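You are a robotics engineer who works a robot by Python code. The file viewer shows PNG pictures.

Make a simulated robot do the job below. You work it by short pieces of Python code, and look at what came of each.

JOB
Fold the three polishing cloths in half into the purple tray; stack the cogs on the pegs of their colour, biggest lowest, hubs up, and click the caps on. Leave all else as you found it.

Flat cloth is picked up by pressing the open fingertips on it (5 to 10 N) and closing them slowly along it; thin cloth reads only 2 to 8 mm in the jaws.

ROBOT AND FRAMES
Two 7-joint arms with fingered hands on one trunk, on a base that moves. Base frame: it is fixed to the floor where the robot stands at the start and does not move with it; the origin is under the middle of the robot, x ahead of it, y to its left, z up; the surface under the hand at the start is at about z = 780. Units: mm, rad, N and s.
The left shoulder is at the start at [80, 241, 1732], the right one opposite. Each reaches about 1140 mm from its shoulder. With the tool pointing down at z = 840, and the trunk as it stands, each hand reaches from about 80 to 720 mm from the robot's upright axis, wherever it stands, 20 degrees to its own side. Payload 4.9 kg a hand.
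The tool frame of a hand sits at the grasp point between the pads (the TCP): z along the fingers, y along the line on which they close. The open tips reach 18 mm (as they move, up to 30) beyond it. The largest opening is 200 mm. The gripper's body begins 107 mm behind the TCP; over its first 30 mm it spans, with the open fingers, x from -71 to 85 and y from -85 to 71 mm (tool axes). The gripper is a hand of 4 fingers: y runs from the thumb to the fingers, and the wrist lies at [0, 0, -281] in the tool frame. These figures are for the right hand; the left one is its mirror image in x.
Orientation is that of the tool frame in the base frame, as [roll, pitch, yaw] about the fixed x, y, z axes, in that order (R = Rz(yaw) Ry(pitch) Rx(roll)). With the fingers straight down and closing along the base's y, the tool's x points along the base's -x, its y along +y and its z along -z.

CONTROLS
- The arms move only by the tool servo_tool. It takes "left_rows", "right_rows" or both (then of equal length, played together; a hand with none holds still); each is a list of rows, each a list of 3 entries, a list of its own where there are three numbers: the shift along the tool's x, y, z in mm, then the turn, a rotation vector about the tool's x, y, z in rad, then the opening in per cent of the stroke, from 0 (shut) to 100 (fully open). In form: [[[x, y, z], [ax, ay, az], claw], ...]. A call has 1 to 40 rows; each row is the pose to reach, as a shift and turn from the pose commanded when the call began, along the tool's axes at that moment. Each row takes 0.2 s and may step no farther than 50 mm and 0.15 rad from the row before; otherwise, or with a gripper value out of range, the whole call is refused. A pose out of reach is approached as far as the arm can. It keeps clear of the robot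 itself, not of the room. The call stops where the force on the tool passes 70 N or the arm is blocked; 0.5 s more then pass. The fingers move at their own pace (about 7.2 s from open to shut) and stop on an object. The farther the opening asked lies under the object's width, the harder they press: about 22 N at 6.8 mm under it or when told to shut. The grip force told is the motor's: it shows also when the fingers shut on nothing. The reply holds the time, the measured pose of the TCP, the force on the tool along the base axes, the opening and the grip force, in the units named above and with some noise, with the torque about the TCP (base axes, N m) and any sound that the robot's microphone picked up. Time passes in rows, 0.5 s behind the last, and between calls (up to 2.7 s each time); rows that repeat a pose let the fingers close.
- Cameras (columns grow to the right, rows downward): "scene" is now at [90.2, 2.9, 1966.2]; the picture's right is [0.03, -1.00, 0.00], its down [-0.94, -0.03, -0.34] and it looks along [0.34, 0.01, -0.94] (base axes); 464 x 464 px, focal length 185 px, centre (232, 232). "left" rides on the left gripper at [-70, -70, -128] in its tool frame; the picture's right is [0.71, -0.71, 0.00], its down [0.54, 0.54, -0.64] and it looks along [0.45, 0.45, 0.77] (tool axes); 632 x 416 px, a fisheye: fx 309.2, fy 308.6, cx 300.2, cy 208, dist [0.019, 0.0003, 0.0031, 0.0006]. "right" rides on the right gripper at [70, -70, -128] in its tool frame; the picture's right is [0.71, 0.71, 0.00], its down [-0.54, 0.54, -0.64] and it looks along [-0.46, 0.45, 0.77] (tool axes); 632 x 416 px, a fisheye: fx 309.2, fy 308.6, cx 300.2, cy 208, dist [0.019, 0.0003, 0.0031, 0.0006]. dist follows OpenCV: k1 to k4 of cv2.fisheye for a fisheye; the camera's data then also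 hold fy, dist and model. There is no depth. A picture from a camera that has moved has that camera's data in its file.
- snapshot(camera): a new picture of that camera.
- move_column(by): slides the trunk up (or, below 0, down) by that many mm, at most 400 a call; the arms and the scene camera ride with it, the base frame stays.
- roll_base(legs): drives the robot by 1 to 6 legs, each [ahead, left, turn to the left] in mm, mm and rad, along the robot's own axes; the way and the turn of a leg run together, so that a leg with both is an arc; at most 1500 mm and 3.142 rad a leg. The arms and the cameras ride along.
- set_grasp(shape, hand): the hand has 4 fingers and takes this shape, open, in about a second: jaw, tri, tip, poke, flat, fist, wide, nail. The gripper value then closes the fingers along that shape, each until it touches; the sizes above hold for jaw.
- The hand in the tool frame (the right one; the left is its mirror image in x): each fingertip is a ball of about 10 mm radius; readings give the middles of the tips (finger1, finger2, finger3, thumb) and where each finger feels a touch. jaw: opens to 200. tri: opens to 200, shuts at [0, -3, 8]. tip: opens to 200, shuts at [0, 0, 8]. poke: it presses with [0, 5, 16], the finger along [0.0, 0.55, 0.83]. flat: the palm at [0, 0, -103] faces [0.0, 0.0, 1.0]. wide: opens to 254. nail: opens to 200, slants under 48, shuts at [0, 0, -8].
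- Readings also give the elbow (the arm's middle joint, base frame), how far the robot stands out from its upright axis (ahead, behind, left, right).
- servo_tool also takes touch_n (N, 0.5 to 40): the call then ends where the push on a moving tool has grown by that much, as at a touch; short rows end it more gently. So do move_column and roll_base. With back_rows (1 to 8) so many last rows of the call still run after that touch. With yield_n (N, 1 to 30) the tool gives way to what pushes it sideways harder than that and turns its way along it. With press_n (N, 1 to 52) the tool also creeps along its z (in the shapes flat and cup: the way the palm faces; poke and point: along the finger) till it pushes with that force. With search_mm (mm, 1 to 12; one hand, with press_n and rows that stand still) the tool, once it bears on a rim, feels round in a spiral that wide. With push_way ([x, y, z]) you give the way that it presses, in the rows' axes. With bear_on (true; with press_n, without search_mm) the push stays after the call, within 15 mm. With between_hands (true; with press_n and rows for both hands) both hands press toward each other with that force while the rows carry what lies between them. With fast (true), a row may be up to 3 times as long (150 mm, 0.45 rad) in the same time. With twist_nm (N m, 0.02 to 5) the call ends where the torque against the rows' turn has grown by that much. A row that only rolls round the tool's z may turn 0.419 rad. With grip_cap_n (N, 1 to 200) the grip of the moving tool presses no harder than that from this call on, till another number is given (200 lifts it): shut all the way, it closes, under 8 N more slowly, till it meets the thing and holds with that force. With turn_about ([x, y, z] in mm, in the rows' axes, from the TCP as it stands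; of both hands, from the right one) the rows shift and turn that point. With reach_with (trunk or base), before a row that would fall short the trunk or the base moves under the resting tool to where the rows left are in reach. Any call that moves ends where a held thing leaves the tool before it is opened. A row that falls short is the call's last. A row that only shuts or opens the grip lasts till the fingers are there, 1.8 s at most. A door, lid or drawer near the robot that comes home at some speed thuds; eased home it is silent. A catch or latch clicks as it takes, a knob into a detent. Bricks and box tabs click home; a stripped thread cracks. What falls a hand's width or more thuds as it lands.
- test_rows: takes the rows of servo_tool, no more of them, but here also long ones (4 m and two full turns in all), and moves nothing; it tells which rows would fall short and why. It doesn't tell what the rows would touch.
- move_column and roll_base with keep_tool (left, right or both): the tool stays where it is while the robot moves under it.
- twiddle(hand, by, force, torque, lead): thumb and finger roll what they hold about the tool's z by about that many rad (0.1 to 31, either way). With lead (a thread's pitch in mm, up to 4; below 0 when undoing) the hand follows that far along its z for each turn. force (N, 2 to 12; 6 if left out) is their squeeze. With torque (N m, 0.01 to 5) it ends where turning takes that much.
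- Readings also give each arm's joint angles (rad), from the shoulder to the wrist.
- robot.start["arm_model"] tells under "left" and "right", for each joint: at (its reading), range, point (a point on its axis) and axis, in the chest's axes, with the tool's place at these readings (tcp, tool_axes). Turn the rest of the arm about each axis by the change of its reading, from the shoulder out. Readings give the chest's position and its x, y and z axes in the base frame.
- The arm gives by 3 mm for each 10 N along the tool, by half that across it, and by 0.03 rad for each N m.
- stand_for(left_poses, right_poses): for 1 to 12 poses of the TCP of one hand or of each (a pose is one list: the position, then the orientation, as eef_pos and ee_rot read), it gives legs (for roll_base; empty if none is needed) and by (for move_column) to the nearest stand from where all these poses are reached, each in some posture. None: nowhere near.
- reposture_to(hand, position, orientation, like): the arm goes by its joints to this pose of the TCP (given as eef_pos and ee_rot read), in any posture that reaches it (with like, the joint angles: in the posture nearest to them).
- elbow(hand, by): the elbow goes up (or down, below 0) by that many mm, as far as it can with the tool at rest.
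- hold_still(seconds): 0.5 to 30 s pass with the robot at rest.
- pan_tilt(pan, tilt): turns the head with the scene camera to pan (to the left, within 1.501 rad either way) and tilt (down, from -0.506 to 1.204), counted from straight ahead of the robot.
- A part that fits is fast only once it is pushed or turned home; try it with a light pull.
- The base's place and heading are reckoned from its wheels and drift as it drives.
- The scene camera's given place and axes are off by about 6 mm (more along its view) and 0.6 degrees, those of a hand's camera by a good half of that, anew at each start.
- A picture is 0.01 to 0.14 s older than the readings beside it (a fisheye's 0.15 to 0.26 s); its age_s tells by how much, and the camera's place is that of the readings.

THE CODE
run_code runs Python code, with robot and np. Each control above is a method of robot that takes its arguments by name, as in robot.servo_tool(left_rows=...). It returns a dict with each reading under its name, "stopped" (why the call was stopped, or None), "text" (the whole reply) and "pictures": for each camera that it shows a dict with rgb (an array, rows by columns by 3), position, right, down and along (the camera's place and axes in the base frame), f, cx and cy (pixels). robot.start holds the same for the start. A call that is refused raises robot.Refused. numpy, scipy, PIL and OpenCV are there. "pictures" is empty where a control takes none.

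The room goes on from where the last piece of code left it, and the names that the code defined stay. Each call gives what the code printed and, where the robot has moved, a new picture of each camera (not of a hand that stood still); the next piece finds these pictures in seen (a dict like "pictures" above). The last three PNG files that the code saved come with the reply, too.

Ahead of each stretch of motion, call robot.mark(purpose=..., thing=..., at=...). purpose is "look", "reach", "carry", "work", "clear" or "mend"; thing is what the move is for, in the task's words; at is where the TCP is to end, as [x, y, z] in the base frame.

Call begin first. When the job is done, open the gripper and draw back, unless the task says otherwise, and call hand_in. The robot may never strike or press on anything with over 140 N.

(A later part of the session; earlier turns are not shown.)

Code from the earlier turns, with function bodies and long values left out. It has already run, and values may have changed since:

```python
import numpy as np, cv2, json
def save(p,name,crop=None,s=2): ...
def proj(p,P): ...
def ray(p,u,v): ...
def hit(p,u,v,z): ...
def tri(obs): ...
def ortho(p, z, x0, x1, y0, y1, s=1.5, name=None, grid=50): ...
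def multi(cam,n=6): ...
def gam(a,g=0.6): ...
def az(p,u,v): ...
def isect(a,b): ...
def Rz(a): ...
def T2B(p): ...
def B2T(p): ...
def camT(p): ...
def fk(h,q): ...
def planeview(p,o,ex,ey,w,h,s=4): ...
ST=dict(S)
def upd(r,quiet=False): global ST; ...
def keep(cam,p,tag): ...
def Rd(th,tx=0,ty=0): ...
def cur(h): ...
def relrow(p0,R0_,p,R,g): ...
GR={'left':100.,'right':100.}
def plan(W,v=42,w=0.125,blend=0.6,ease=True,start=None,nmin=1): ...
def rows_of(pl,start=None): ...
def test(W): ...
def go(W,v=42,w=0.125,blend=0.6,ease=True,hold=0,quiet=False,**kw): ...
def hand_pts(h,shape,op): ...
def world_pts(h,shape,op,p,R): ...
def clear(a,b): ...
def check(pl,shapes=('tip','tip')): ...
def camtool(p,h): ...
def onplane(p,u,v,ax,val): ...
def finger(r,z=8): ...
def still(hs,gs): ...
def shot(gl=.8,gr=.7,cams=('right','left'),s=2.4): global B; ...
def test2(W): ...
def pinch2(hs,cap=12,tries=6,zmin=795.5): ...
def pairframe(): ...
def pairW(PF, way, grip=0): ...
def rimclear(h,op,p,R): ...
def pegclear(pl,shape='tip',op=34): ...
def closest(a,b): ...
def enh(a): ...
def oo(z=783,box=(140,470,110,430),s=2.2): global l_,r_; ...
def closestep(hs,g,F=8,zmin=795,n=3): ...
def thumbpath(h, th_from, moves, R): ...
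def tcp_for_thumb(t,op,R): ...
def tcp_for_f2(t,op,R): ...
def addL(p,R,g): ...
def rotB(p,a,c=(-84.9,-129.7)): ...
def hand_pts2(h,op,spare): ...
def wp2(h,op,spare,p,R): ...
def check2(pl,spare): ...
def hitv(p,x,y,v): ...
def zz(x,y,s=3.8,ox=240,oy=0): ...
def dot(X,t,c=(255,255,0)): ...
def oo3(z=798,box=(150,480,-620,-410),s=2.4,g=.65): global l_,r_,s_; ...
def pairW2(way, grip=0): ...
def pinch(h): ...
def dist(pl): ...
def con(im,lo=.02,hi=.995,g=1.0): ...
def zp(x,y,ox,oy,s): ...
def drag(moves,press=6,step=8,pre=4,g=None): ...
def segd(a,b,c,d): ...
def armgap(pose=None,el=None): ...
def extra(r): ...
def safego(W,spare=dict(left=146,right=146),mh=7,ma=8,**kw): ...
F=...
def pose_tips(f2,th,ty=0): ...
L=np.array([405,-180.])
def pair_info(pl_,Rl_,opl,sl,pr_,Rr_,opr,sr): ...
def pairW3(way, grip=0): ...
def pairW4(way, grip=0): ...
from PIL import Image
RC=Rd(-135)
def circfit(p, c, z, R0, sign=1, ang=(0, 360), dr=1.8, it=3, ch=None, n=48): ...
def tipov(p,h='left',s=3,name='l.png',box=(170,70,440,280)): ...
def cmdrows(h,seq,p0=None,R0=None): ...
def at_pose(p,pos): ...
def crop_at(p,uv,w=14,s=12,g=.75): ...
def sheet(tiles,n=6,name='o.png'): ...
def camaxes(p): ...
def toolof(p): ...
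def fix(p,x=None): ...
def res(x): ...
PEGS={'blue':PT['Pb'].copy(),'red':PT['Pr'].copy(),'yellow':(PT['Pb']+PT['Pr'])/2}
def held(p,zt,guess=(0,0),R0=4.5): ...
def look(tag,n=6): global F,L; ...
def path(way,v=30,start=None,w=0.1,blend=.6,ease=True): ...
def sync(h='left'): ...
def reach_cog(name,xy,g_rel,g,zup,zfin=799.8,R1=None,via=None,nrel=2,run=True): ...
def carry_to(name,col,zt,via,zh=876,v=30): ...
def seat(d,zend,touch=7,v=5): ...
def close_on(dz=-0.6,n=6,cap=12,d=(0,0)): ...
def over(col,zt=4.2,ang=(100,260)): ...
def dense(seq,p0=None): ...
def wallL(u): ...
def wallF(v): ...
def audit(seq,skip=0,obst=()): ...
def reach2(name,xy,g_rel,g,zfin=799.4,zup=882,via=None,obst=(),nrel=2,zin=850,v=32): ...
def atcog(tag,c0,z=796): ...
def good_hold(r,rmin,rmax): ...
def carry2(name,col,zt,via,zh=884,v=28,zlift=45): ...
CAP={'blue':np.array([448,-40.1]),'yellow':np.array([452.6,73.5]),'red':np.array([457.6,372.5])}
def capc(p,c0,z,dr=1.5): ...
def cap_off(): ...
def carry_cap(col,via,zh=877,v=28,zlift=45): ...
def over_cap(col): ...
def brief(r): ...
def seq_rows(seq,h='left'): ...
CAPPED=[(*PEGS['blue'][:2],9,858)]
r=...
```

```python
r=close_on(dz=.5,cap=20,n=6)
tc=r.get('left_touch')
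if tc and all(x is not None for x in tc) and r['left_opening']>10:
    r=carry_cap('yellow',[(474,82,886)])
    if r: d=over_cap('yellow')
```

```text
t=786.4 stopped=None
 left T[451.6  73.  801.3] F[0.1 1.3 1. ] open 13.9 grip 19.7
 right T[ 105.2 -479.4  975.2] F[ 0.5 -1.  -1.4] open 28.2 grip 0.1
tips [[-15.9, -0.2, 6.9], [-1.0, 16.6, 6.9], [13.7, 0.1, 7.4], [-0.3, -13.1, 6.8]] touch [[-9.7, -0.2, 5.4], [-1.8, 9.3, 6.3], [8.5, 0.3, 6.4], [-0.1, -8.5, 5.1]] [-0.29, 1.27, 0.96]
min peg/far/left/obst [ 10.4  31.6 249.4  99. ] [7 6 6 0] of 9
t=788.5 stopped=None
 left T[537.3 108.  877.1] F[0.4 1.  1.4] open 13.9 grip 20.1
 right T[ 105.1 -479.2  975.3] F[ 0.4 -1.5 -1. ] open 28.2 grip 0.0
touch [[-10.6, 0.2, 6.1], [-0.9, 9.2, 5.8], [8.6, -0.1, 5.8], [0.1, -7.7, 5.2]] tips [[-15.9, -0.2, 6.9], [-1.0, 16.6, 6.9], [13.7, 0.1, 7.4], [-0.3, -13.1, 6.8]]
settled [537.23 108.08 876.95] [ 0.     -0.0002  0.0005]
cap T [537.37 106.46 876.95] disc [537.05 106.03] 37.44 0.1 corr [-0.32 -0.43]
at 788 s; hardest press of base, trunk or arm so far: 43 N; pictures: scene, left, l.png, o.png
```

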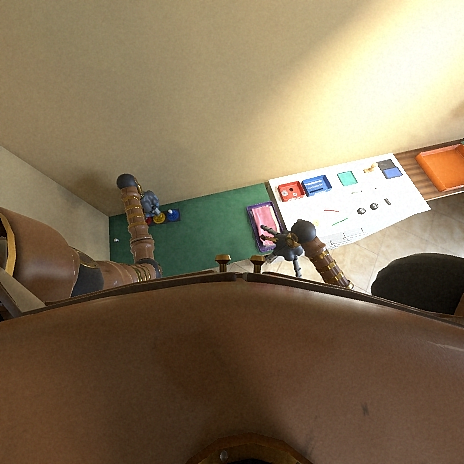

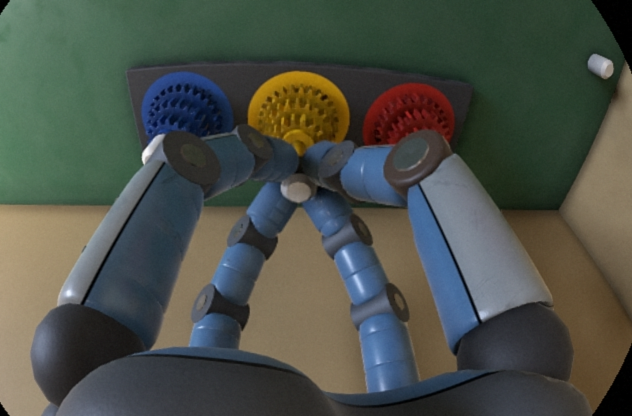

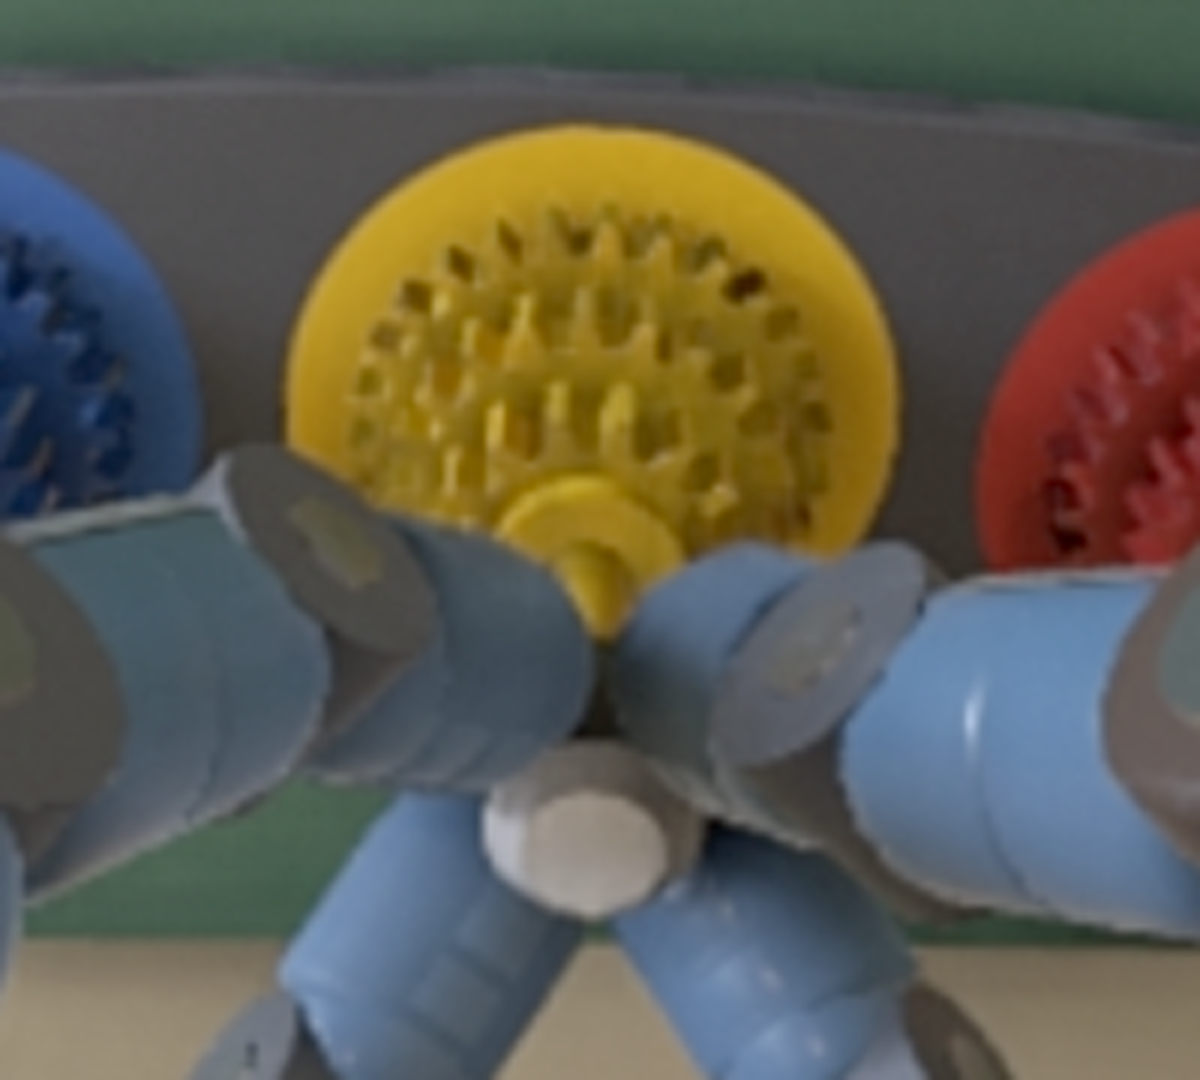

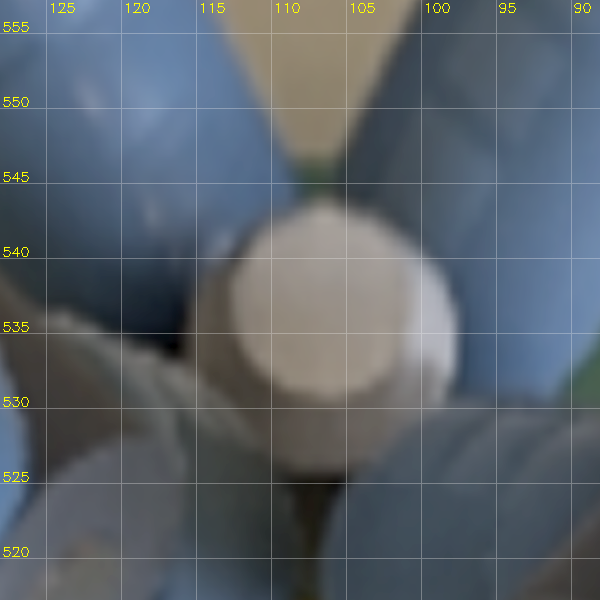

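```python
def click(col,d):
    robot.mark(purpose='work',thing='click cap onto %s peg'%col,at=T2B(np.array([*PEGS[col][:2],853.])).tolist())
    r=seat(d*.9,854.5,touch=8,v=3.5); brief(r); heard='heard' in r['text']
    if cur('left')[0][2]>857.5: print('stopped high'); return False
    r=upd(robot.servo_tool(left_rows=[[[0,0,0],[0,0,0],0.0]]*8,press_n=16)); brief(r); heard|='snap' in r['text']
    if not heard: return False
    Fz=B2T(r['left_ft_force'])[2]; up=(Fz+3.5)/2.15
    r=upd(robot.servo_tool(left_rows=[[[0,0,-round(z*up,2)],[0,0,0],0.0] for z in (.35,.7,1,1,1)])); brief(r)
    return True
ok=click('yellow',d); print(ok)
t,R=look('cap2pull',6); save(gam(L['rgb'],.7),'l.png',(200,50,400,230),6)
```

```text
t=790.5 stopped=None
 left T[536.8 107.7 854.4] F[-0.5 -0.1  1.8] open 14.3 grip 19.9
 right T[ 105.2 -479.2  975.3] F[ 0.4 -1.5 -1. ] open 28.2 grip 0.0
['left_touch: [[-8.8, 0.0, 5.0], [0.4, 8.8, 6.0], [8.2, 0.0, 6.0], [0.0, -8.0, 5.3]]'] armgap 468
['left_touch: [[-8.8, 0.0, 5.0], [0.4, 8.8, 6.0], [8.2, 0.0, 6.0], [0.0, -8.0, 5.3]]']
t=792.2 stopped=None
 left T[537.2 107.3 852.2] F[-3.  -1.9 16. ] open 15.0 grip 19.8
 right T[ 104.6 -479.9  975. ] F[ 0.5 -1.2 -1.3] open 28.2 grip 0.0
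['left_mean force: [-1.49, -2.1, 12.92]', 'left_touch: [[-9.2, -0.3, 5.7], [0.4, 9.2, 6.0], [8.6, 0.2, 6.1], [-0.6, -7.9, 5.9]]', 'heard: snap']
t=793.3 stopped=None
 left T[536.9 107.4 853.2] F[ 2.6 -2.3 -4.9] open 14.6 grip 19.5
 right T[ 105.6 -479.   975.5] F[ 0.7 -1.3 -0.3] open 28.2 grip 0.1
['left_mean force: [2.52, -1.56, -4.16]', 'left_touch: [[-10.0, 0.7, 5.9], [0.0, 8.9, 5.9], [7.3, 0.3, 5.6], [0.6, -8.4, 4.8]]']
True
settled [536.94 107.35 853.23] [-0.0014 -0.0004  0.0003]
at 793 s; hardest press of base, trunk or arm so far: 43 N; pictures: scene, left, l.png
```

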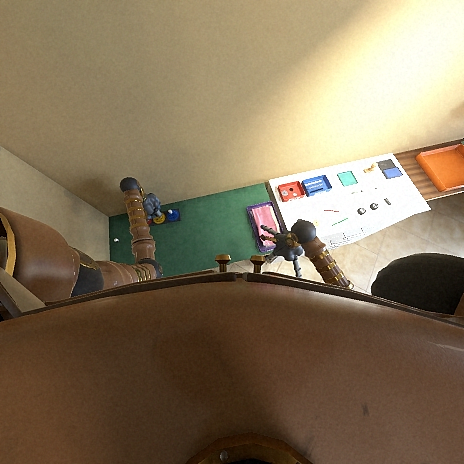

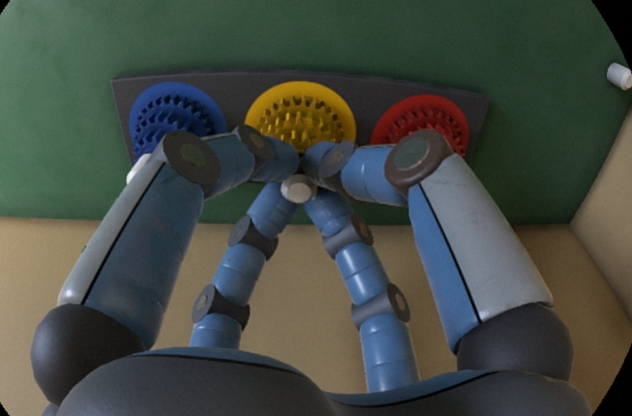

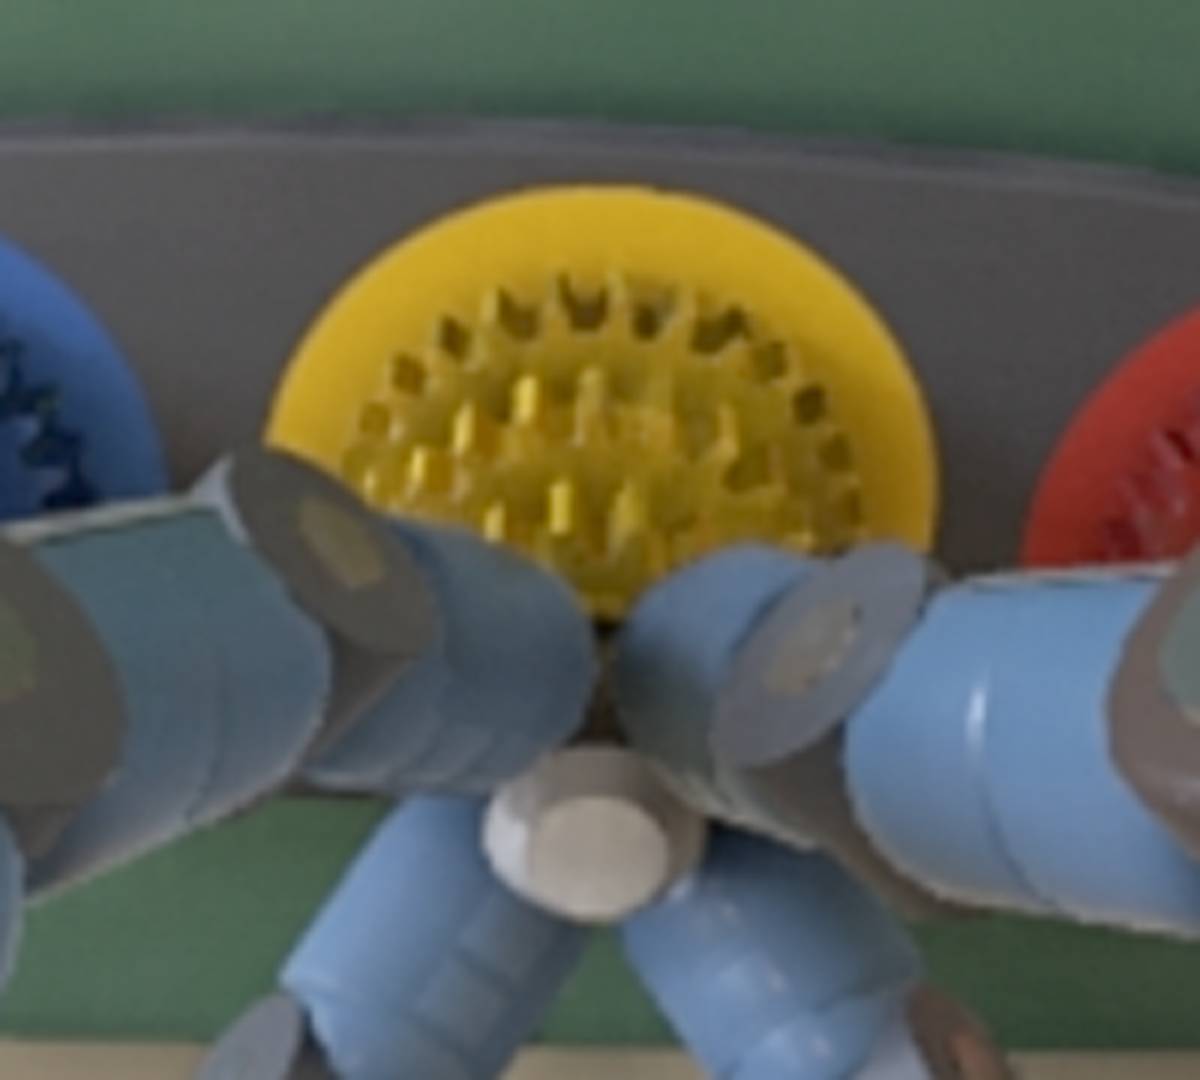

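```python
CAPPED.append((*PEGS['yellow'][:2],9,858))
C3=np.array([457.6,372.0]); hc=np.array([C3[0]-60.1,C3[1]+21.5-60.1-2])
p,R=cur('left')
seq=[(p+[0,0,1.5],R,75) for k in range(3)]+path([(np.r_[p[:2],888],R,75),((480,170,890),RC,75),((410,310,876),RC,75),((*hc,856),RC,75),((*hc,830),RC,75)],v=18,blend=.6)
m=audit(seq,skip=4,obst=[(*C3,9,802.5)]+CAPPED)
if m.min()>3:
    robot.mark(purpose='reach',thing='cap for the red peg',at=T2B(np.array([*hc,801.])).tolist())
    r=upd(robot.servo_tool(left_rows=seq_rows(seq))); GR['left']=75; extra(r); print(r['left_fingertips'],B2T(r['left_elbow']))
    t,R=look('overC3',8); save(gam(L['rgb'],.7),'l.png',None,2.4)
    Image.fromarray(gam(ortho(F,802.5,C3[0]-20,C3[0]+20,C3[1]-20,C3[1]+20,s=15,grid=5),.9)).save('o.png')
```

```text
min peg/far/left/obst [14.7 28.3 14.7  8.4] [ 4  4 22  4] of 23
t=801.9 stopped=None
 left T[397.2 331.3 830.4] F[-1.  -0.8  1.1] open 145.5 grip 0.0
 right T[ 105.4 -478.7  975.3] F[ 0.7 -1.3 -0.3] open 28.2 grip 0.1
[] armgap 470
[[-84.0, -0.3, 8.2], [0.4, 84.6, 7.5], [83.9, 0.0, 7.2], [0.4, -84.9, 7.4]] [  75.88508076   70.50854217 1157.        ]
settled [397.11 331.4  830.37] [-0.0006 -0.0005  0.0006]
at 802 s; hardest press of base, trunk or arm so far: 43 N; pictures: scene, left, l.png, o.png
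```

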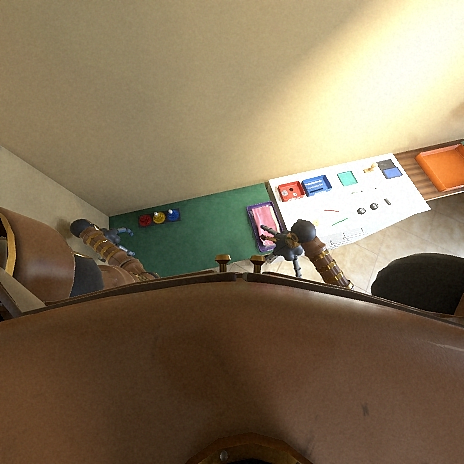

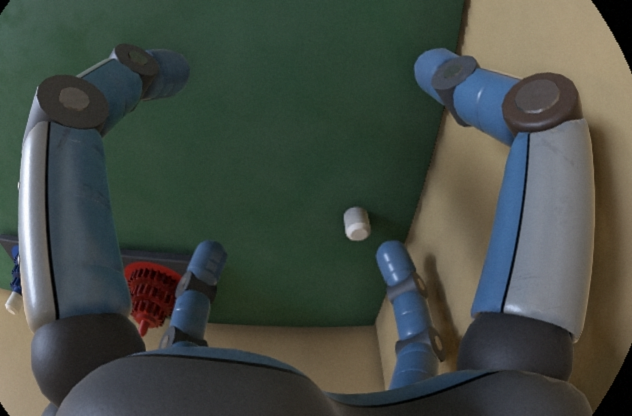

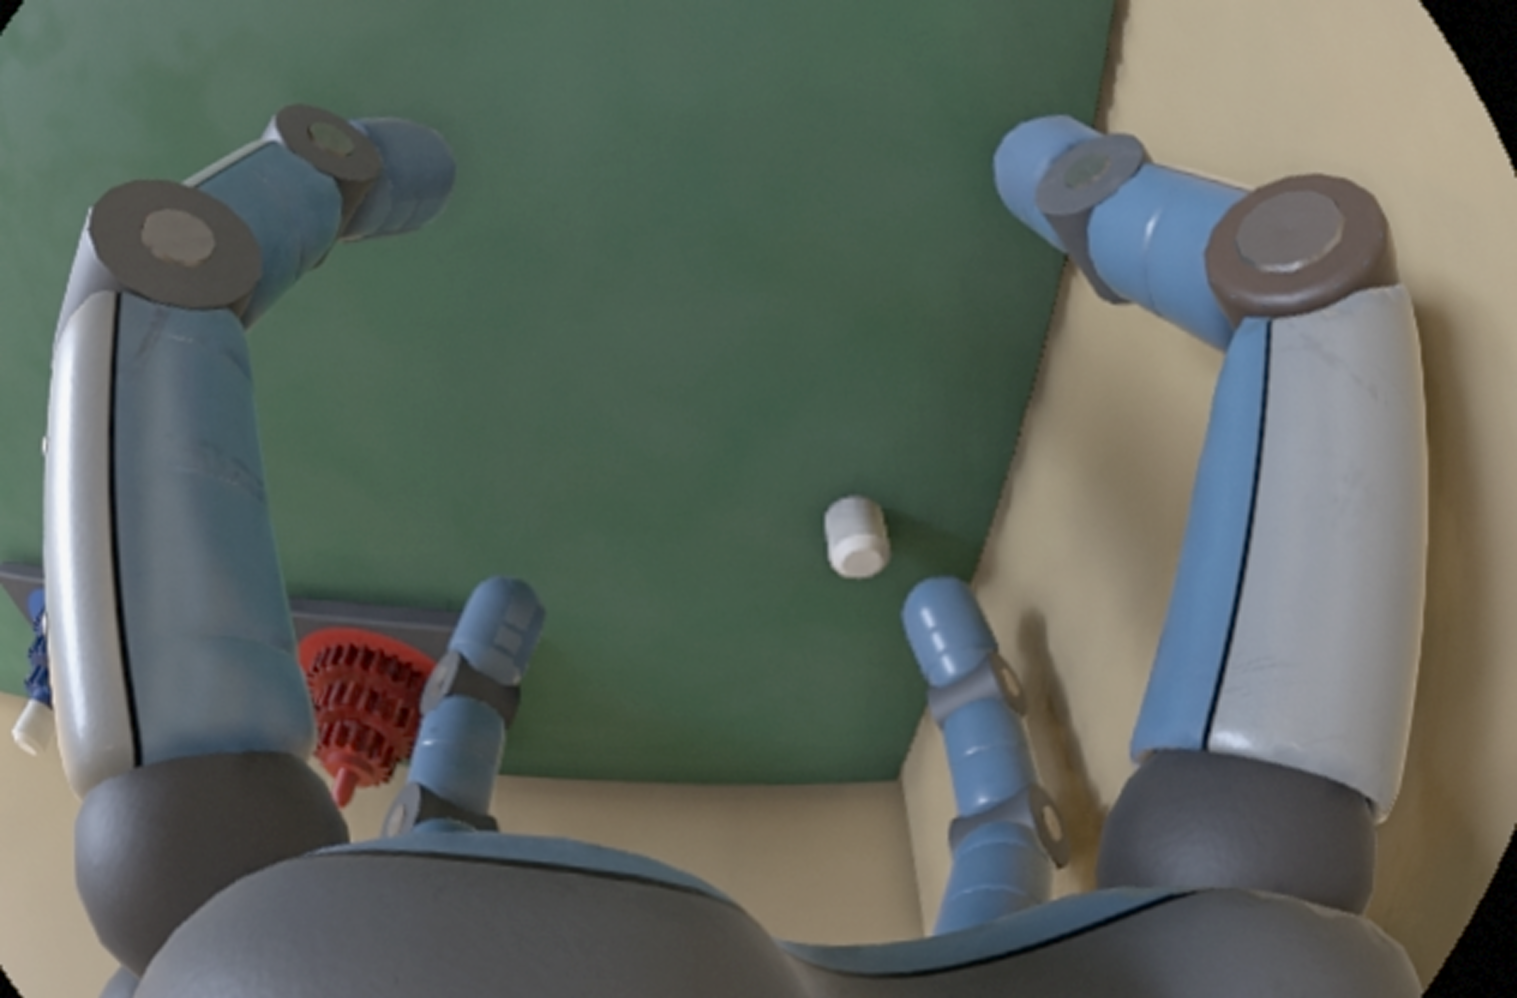

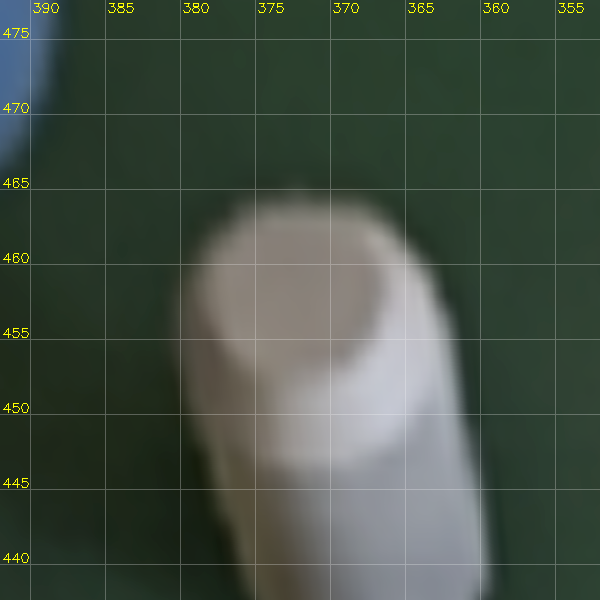

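```python
robot.mark(purpose='work',thing='slide cap away from the wall',at=T2B(np.array([413.7,319,801.])).tolist())
u0,v0=397.8,335.0
seq=[((397.4,333.5,827),75),((u0,v0,822),75),((u0,v0,817),75),((u0,v0,812),75),((u0,v0,807),75),((u0,v0,803),75),((u0,v0,801),75)]
seq+=[((u0+1.768*k,v0-1.768*k,801),75-2.5*k) for k in range(1,10)]
seq=[(np.array(a,float),RC,g) for a,g in seq]
m=audit(seq); audit(seq[:7],obst=[(458.2,372.2,9,802.5)])
if m.min()>3:
    p,R=cur('left'); r=upd(robot.servo_tool(left_rows=[relrow(p,R,*s) for s in seq],touch_n=8)); GR['left']=52.5; extra(r); print(r['left_fingertips'])
    t,R=look('dragC3',8); save(gam(L['rgb'],.7),'l.png',None,2.4)
    Image.fromarray(gam(ortho(F,802.5,435,485,320,370,s=13,grid=5),.8)).save('o.png')
```

```text
min peg/far/left/obst [ 81.1 146.    9.5  99. ] [15 15  1  0] of 16
min peg/far/left/obst [ 97.7 157.7   9.5   3.9] [6 1 1 4] of 7
t=805.6 stopped=None
 left T[413.6 319.5 800.7] F[1.1 0.9 0.7] open 101.0 grip 0.0
 right T[ 105.4 -478.7  975.3] F[ 0.7 -1.2 -0.3] open 28.2 grip 0.0
[] armgap 476
[[-58.6, 0.8, 7.2], [-0.5, 59.3, 8.5], [59.0, 0.4, 8.1], [0.4, -61.2, 7.9]]
settled [413.47 319.73 800.78] [-0.0002  0.0001  0.0005]
at 806 s; hardest press of base, trunk or arm so far: 43 N; pictures: scene, left, l.png, o.png
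```

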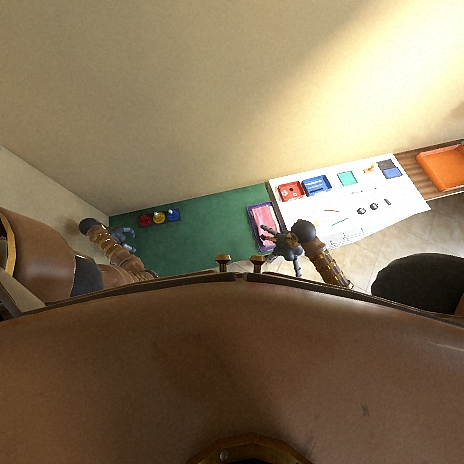

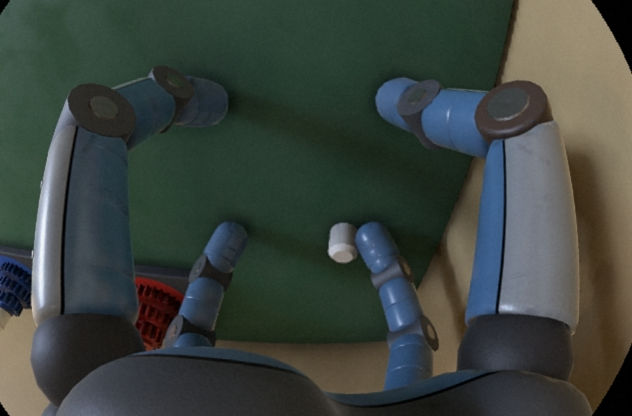

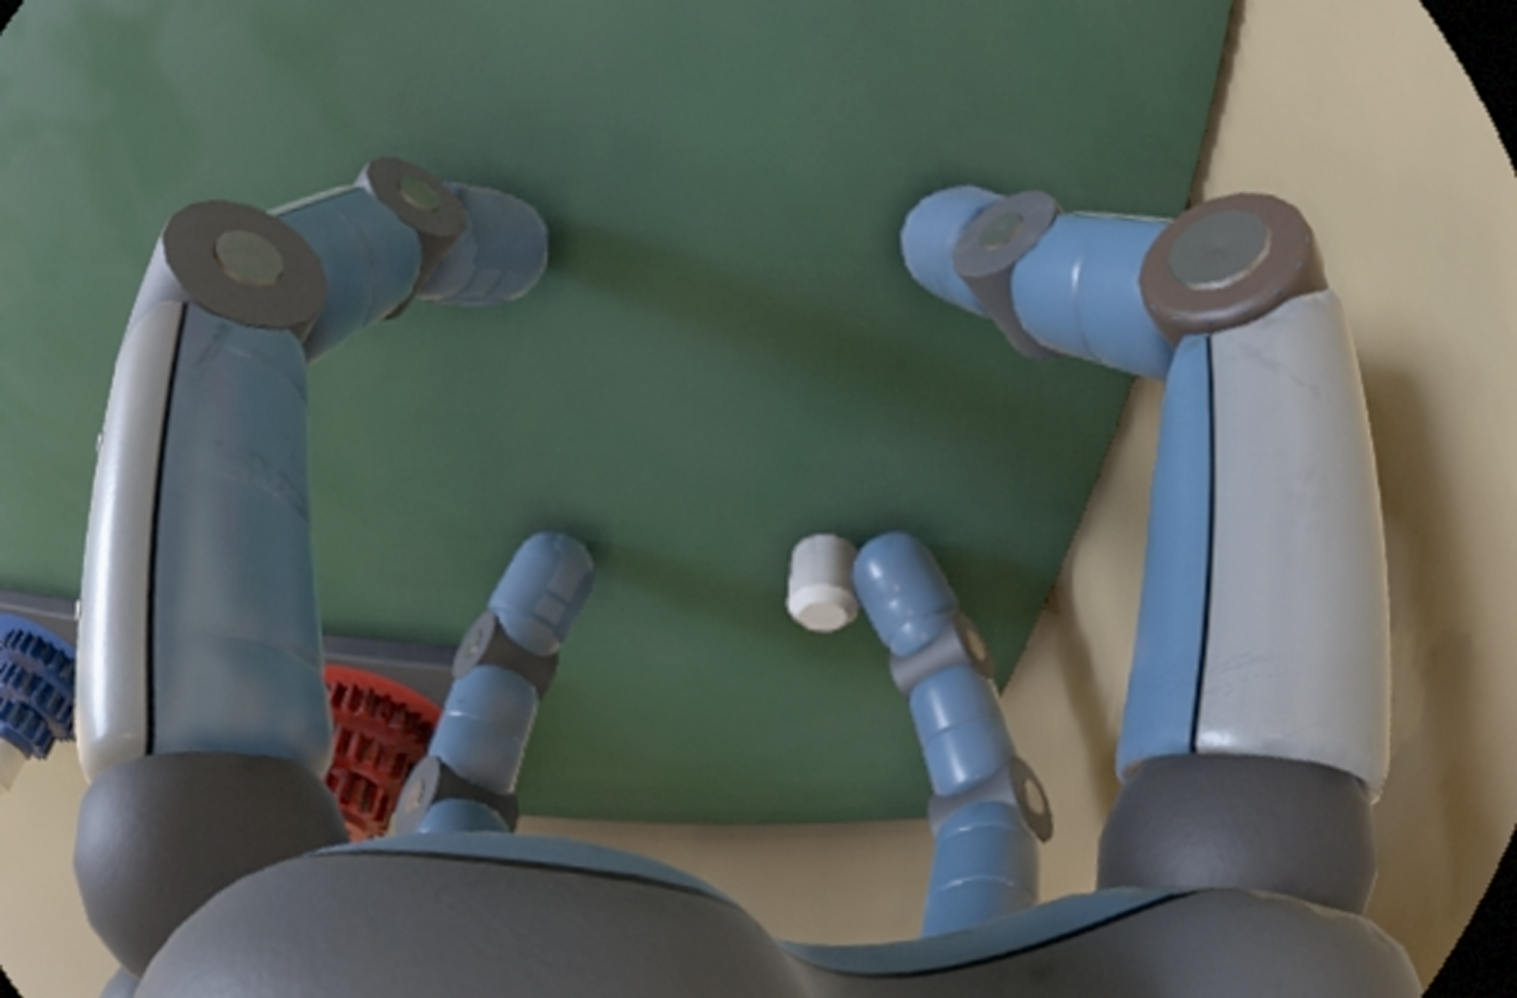

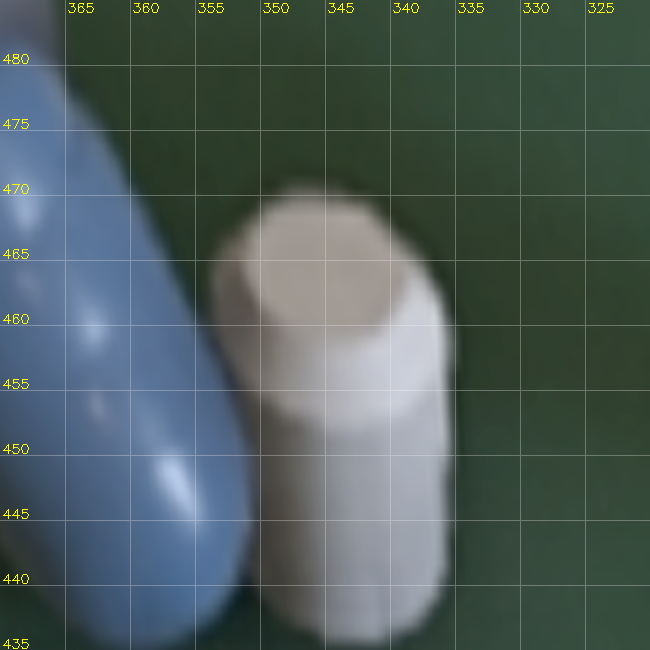

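```python
C3=np.array([464.4,345.1])
robot.mark(purpose='reach',thing='cap for the red peg',at=T2B(np.array([*C3,801.2])).tolist())
gs=[50.5,50.5]+list(np.linspace(48,18,13))+[18]
f3u=np.r_[455,456.5,np.linspace(460,C3[0]+19.8,13),C3[0]+19.8]; f3v=np.r_[365,369,np.linspace(371.5,C3[1]+19.8,13),C3[1]+19.8]
seq=[(np.array([a-(g+10)*.7071,b-(g+10)*.7071,801.2]),RC,float(g)) for a,b,g in zip(f3u,f3v,gs)]
m=audit(seq,skip=1,obst=[(*C3,9,802.5)])
if m.min()>2.5:
    p,R=cur('left'); r=upd(robot.servo_tool(left_rows=[relrow(p,R,*s) for s in seq])); GR['left']=18; extra(r); print(r['left_fingertips'])
    t,R=look('atC3',8); save(gam(L['rgb'],.8),'l.png',None,2.2)
    Image.fromarray(gam(ortho(F,802.5,t[0]-20,t[0]+20,t[1]-20,t[1]+20,s=15,grid=5),1.0)).save('o.png')
```

```text
min peg/far/left/obst [ 85.4 103.2  10.3   3.8] [ 1 14 14  1] of 16
t=810.2 stopped=None
 left T[463.6 345.1 801.5] F[-0.1  1.1  0.7] open 35.7 grip 0.0
 right T[ 105.4 -478.5  975.4] F[ 0.6 -1.2 -0.3] open 28.2 grip 0.1
[] armgap 523
[[-28.6, 0.2, 6.9], [-0.1, 28.5, 8.0], [28.2, 0.7, 7.6], [-0.1, -27.4, 7.8]]
settled [463.59 345.07 801.35] [ 0.0019 -0.0011 -0.0007]
at 810 s; hardest press of base, trunk or arm so far: 43 N; pictures: scene, left, l.png, o.png
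```

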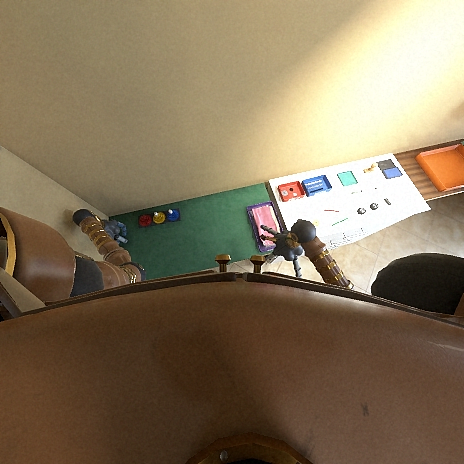

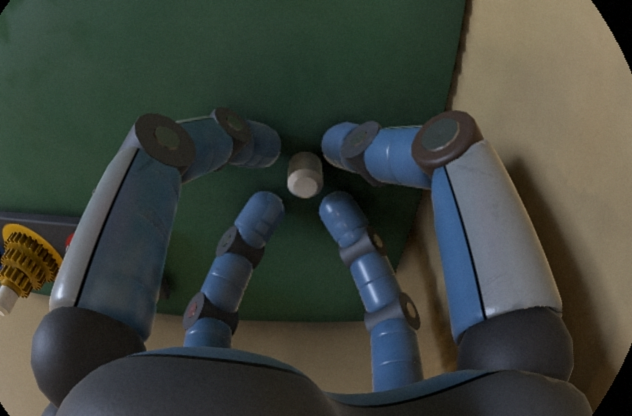

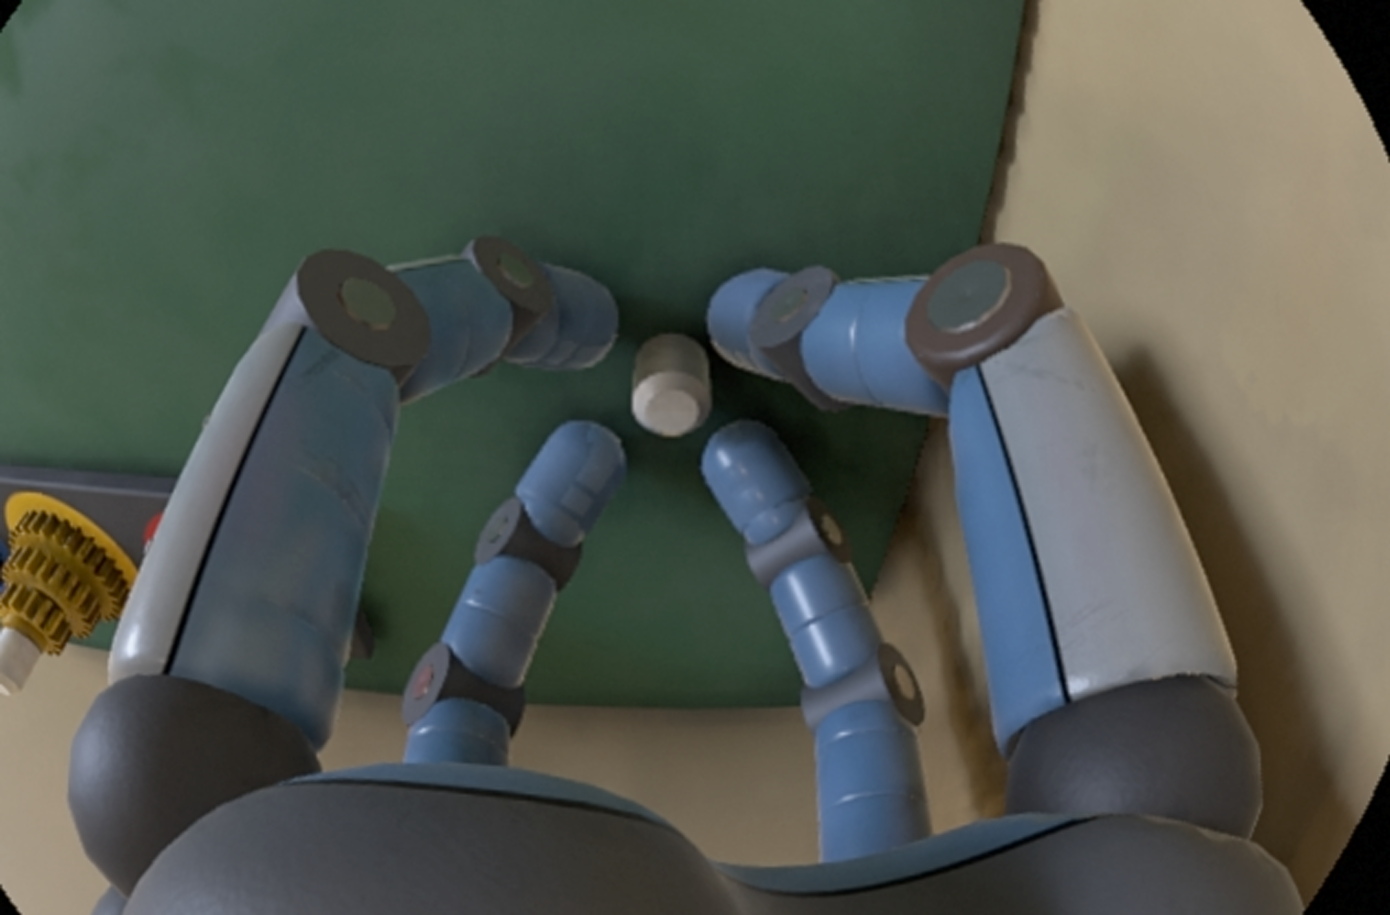

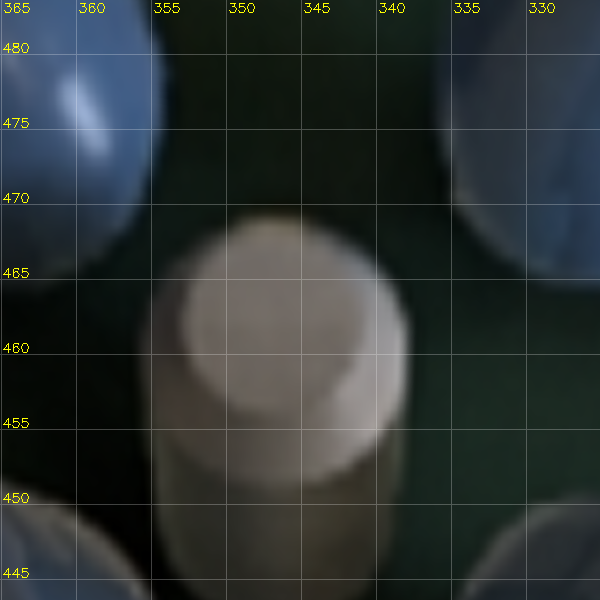

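```python
r=close_on(dz=.2,cap=20,n=6,d=(-1.1,1.6))
tc=r.get('left_touch')
if tc and all(x is not None for x in tc) and r['left_opening']>10:
    r=carry_cap('red',[(480,310,884)])
    if r: d=over_cap('red')
```

```text
t=811.8 stopped=None
 left T[462.6 346.6 801.3] F[-0.1  0.8  0.4] open 11.2 grip 13.9
 right T[ 105.5 -478.5  975.4] F[ 0.6 -1.2 -0.3] open 28.2 grip 0.0
tips [[-16.0, 0.2, 7.1], [1.0, 17.8, 8.2], [14.8, -1.4, 8.7], [0.2, -14.0, 8.4]] touch [[-8.4, 1.3, 6.7], [0.7, 11.1, 7.7], [8.7, 0.3, 7.8], [-1.0, -6.7, 6.9]] [-0.56, 0.77, 0.92]
min peg/far/left/obst [ 8.9 29.7 12.2 99. ] [10 10  0  0] of 12
t=814.6 stopped=None
 left T[539.5 191.5 876.8] F[0.4 0.7 1.1] open 11.9 grip 14.4
 right T[ 105.2 -478.9  975.3] F[ 0.6 -1.2 -0.3] open 28.2 grip 0.1
touch [[-9.2, 1.9, 7.6], [-0.4, 11.0, 7.2], [7.5, -0.1, 7.5], [-1.2, -6.4, 5.7]] tips [[-16.0, 0.2, 7.1], [-0.2, 18.1, 8.7], [15.0, -0.3, 8.2], [0.3, -13.0, 6.9]]
settled [539.49 191.72 876.74] [ 0.0023 -0.001  -0.0011]
cap T [540.73 189.53 876.73] disc [541.03 190.53] 37.37 0.07 corr [0.3  0.99]
at 815 s; hardest press of base, trunk or arm so far: 43 N; pictures: scene, left, l.png, o.png
```

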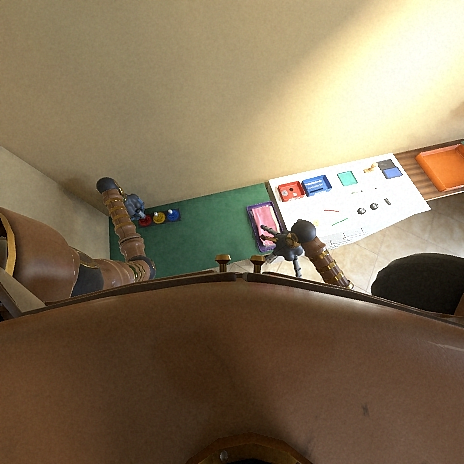

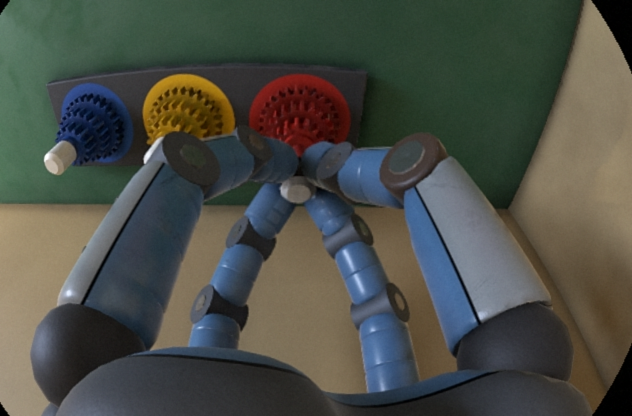

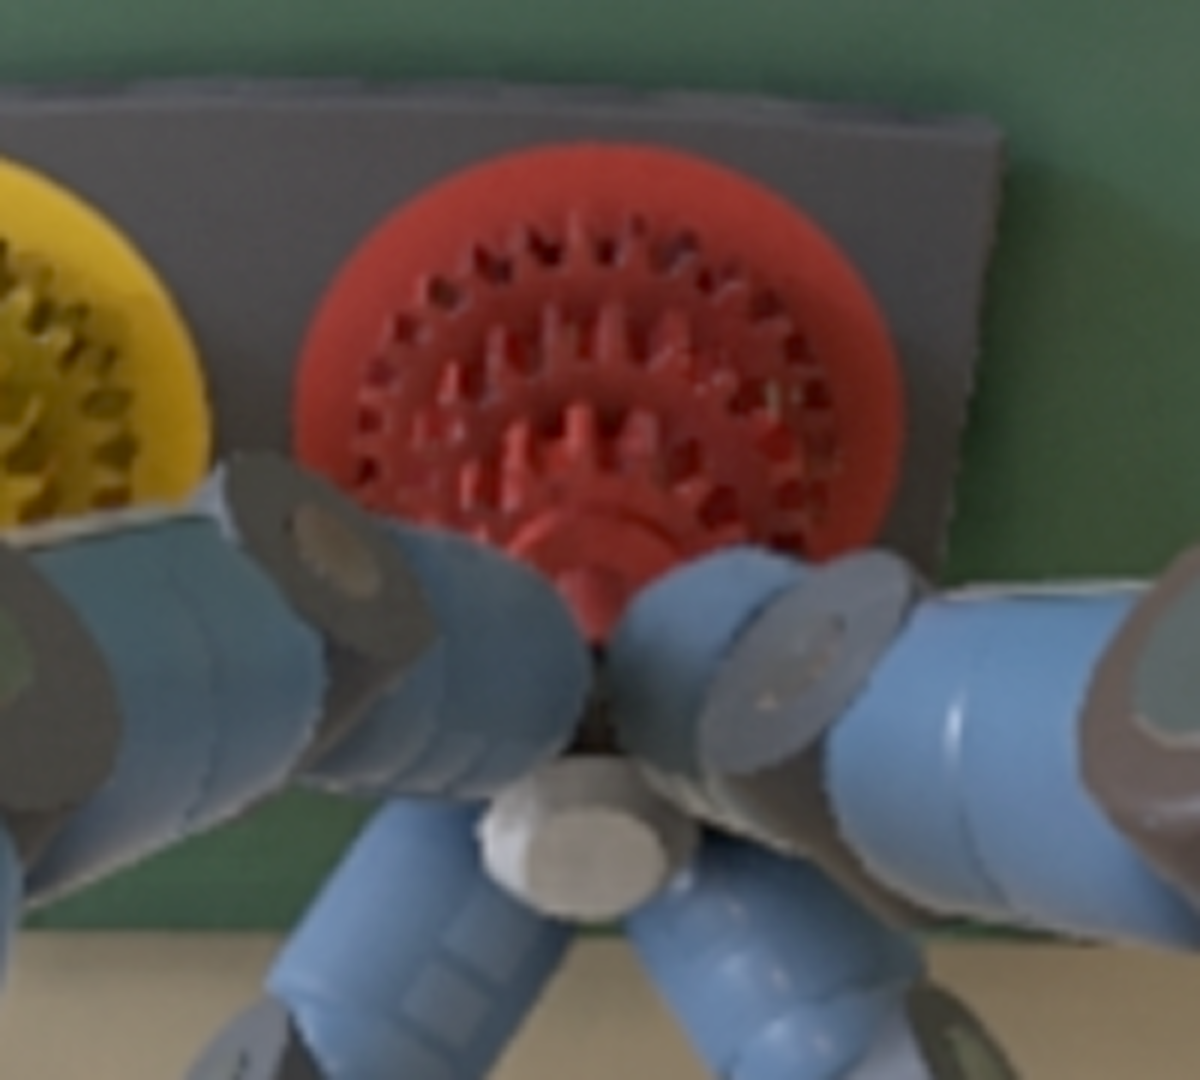

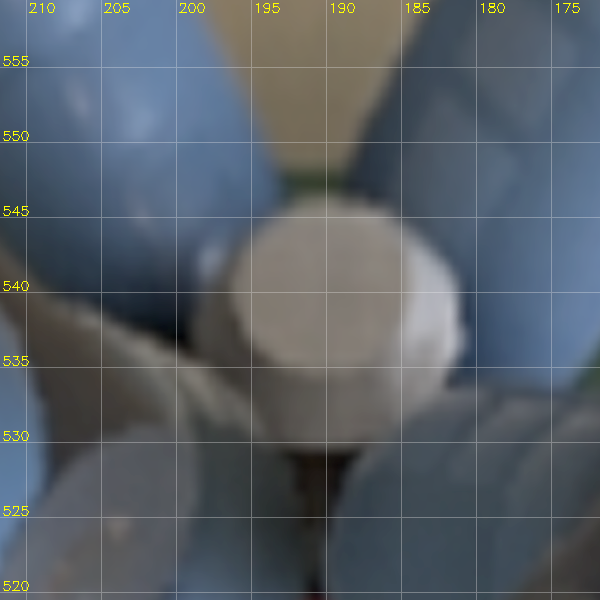

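```python
ok=click('red',np.array([.2,.7])); print(ok)
t,R=look('cap3pull',6); save(gam(L['rgb'],.7),'l.png',(200,50,400,230),6)
```

```text
t=816.7 stopped=None
 left T[540.5 192.8 855.5] F[1.  2.4 4.2] open 11.6 grip 19.5
 right T[ 105.1 -478.9  975.3] F[ 0.5 -1.2 -0.3] open 28.2 grip 0.0
['left_touch: [[-8.4, 2.4, 6.4], [0.8, 10.4, 6.6], [7.6, 0.1, 7.1], [-1.2, -6.8, 6.0]]'] armgap 488
['left_touch: [[-8.4, 2.4, 6.4], [0.8, 10.4, 6.6], [7.6, 0.1, 7.1], [-1.2, -6.8, 6.0]]']
t=818.5 stopped=None
 left T[540.8 193.2 853.2] F[ 0.4  1.1 15.9] open 11.6 grip 19.7
 right T[ 104.8 -479.6  975.1] F[ 0.5 -1.2 -0.3] open 28.2 grip 0.1
['left_mean force: [0.27, 1.9, 12.8]', 'left_touch: [[-8.2, 1.7, 5.2], [1.9, 10.4, 7.7], [8.3, 0.1, 7.4], [-1.3, -6.7, 6.8]]', 'heard: snap']
t=819.6 stopped=None
 left T[540.7 193.1 854.1] F[ 2.7  2.1 -1.5] open 11.6 grip 20.0
 right T[ 105.5 -478.6  975.7] F[ 0.8 -1.2 -1.1] open 28.2 grip 0.2
['left_mean force: [2.0, 2.76, -1.25]', 'left_touch: [[-10.2, 0.8, 6.3], [0.9, 10.4, 7.1], [8.0, 0.5, 8.4], [-1.6, -6.8, 5.9]]']
True
settled [540.59 193.17 854.11] [ 0.0023  0.0016 -0.0012]
at 820 s; hardest press of base, trunk or arm so far: 43 N; pictures: scene, left, l.png
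```

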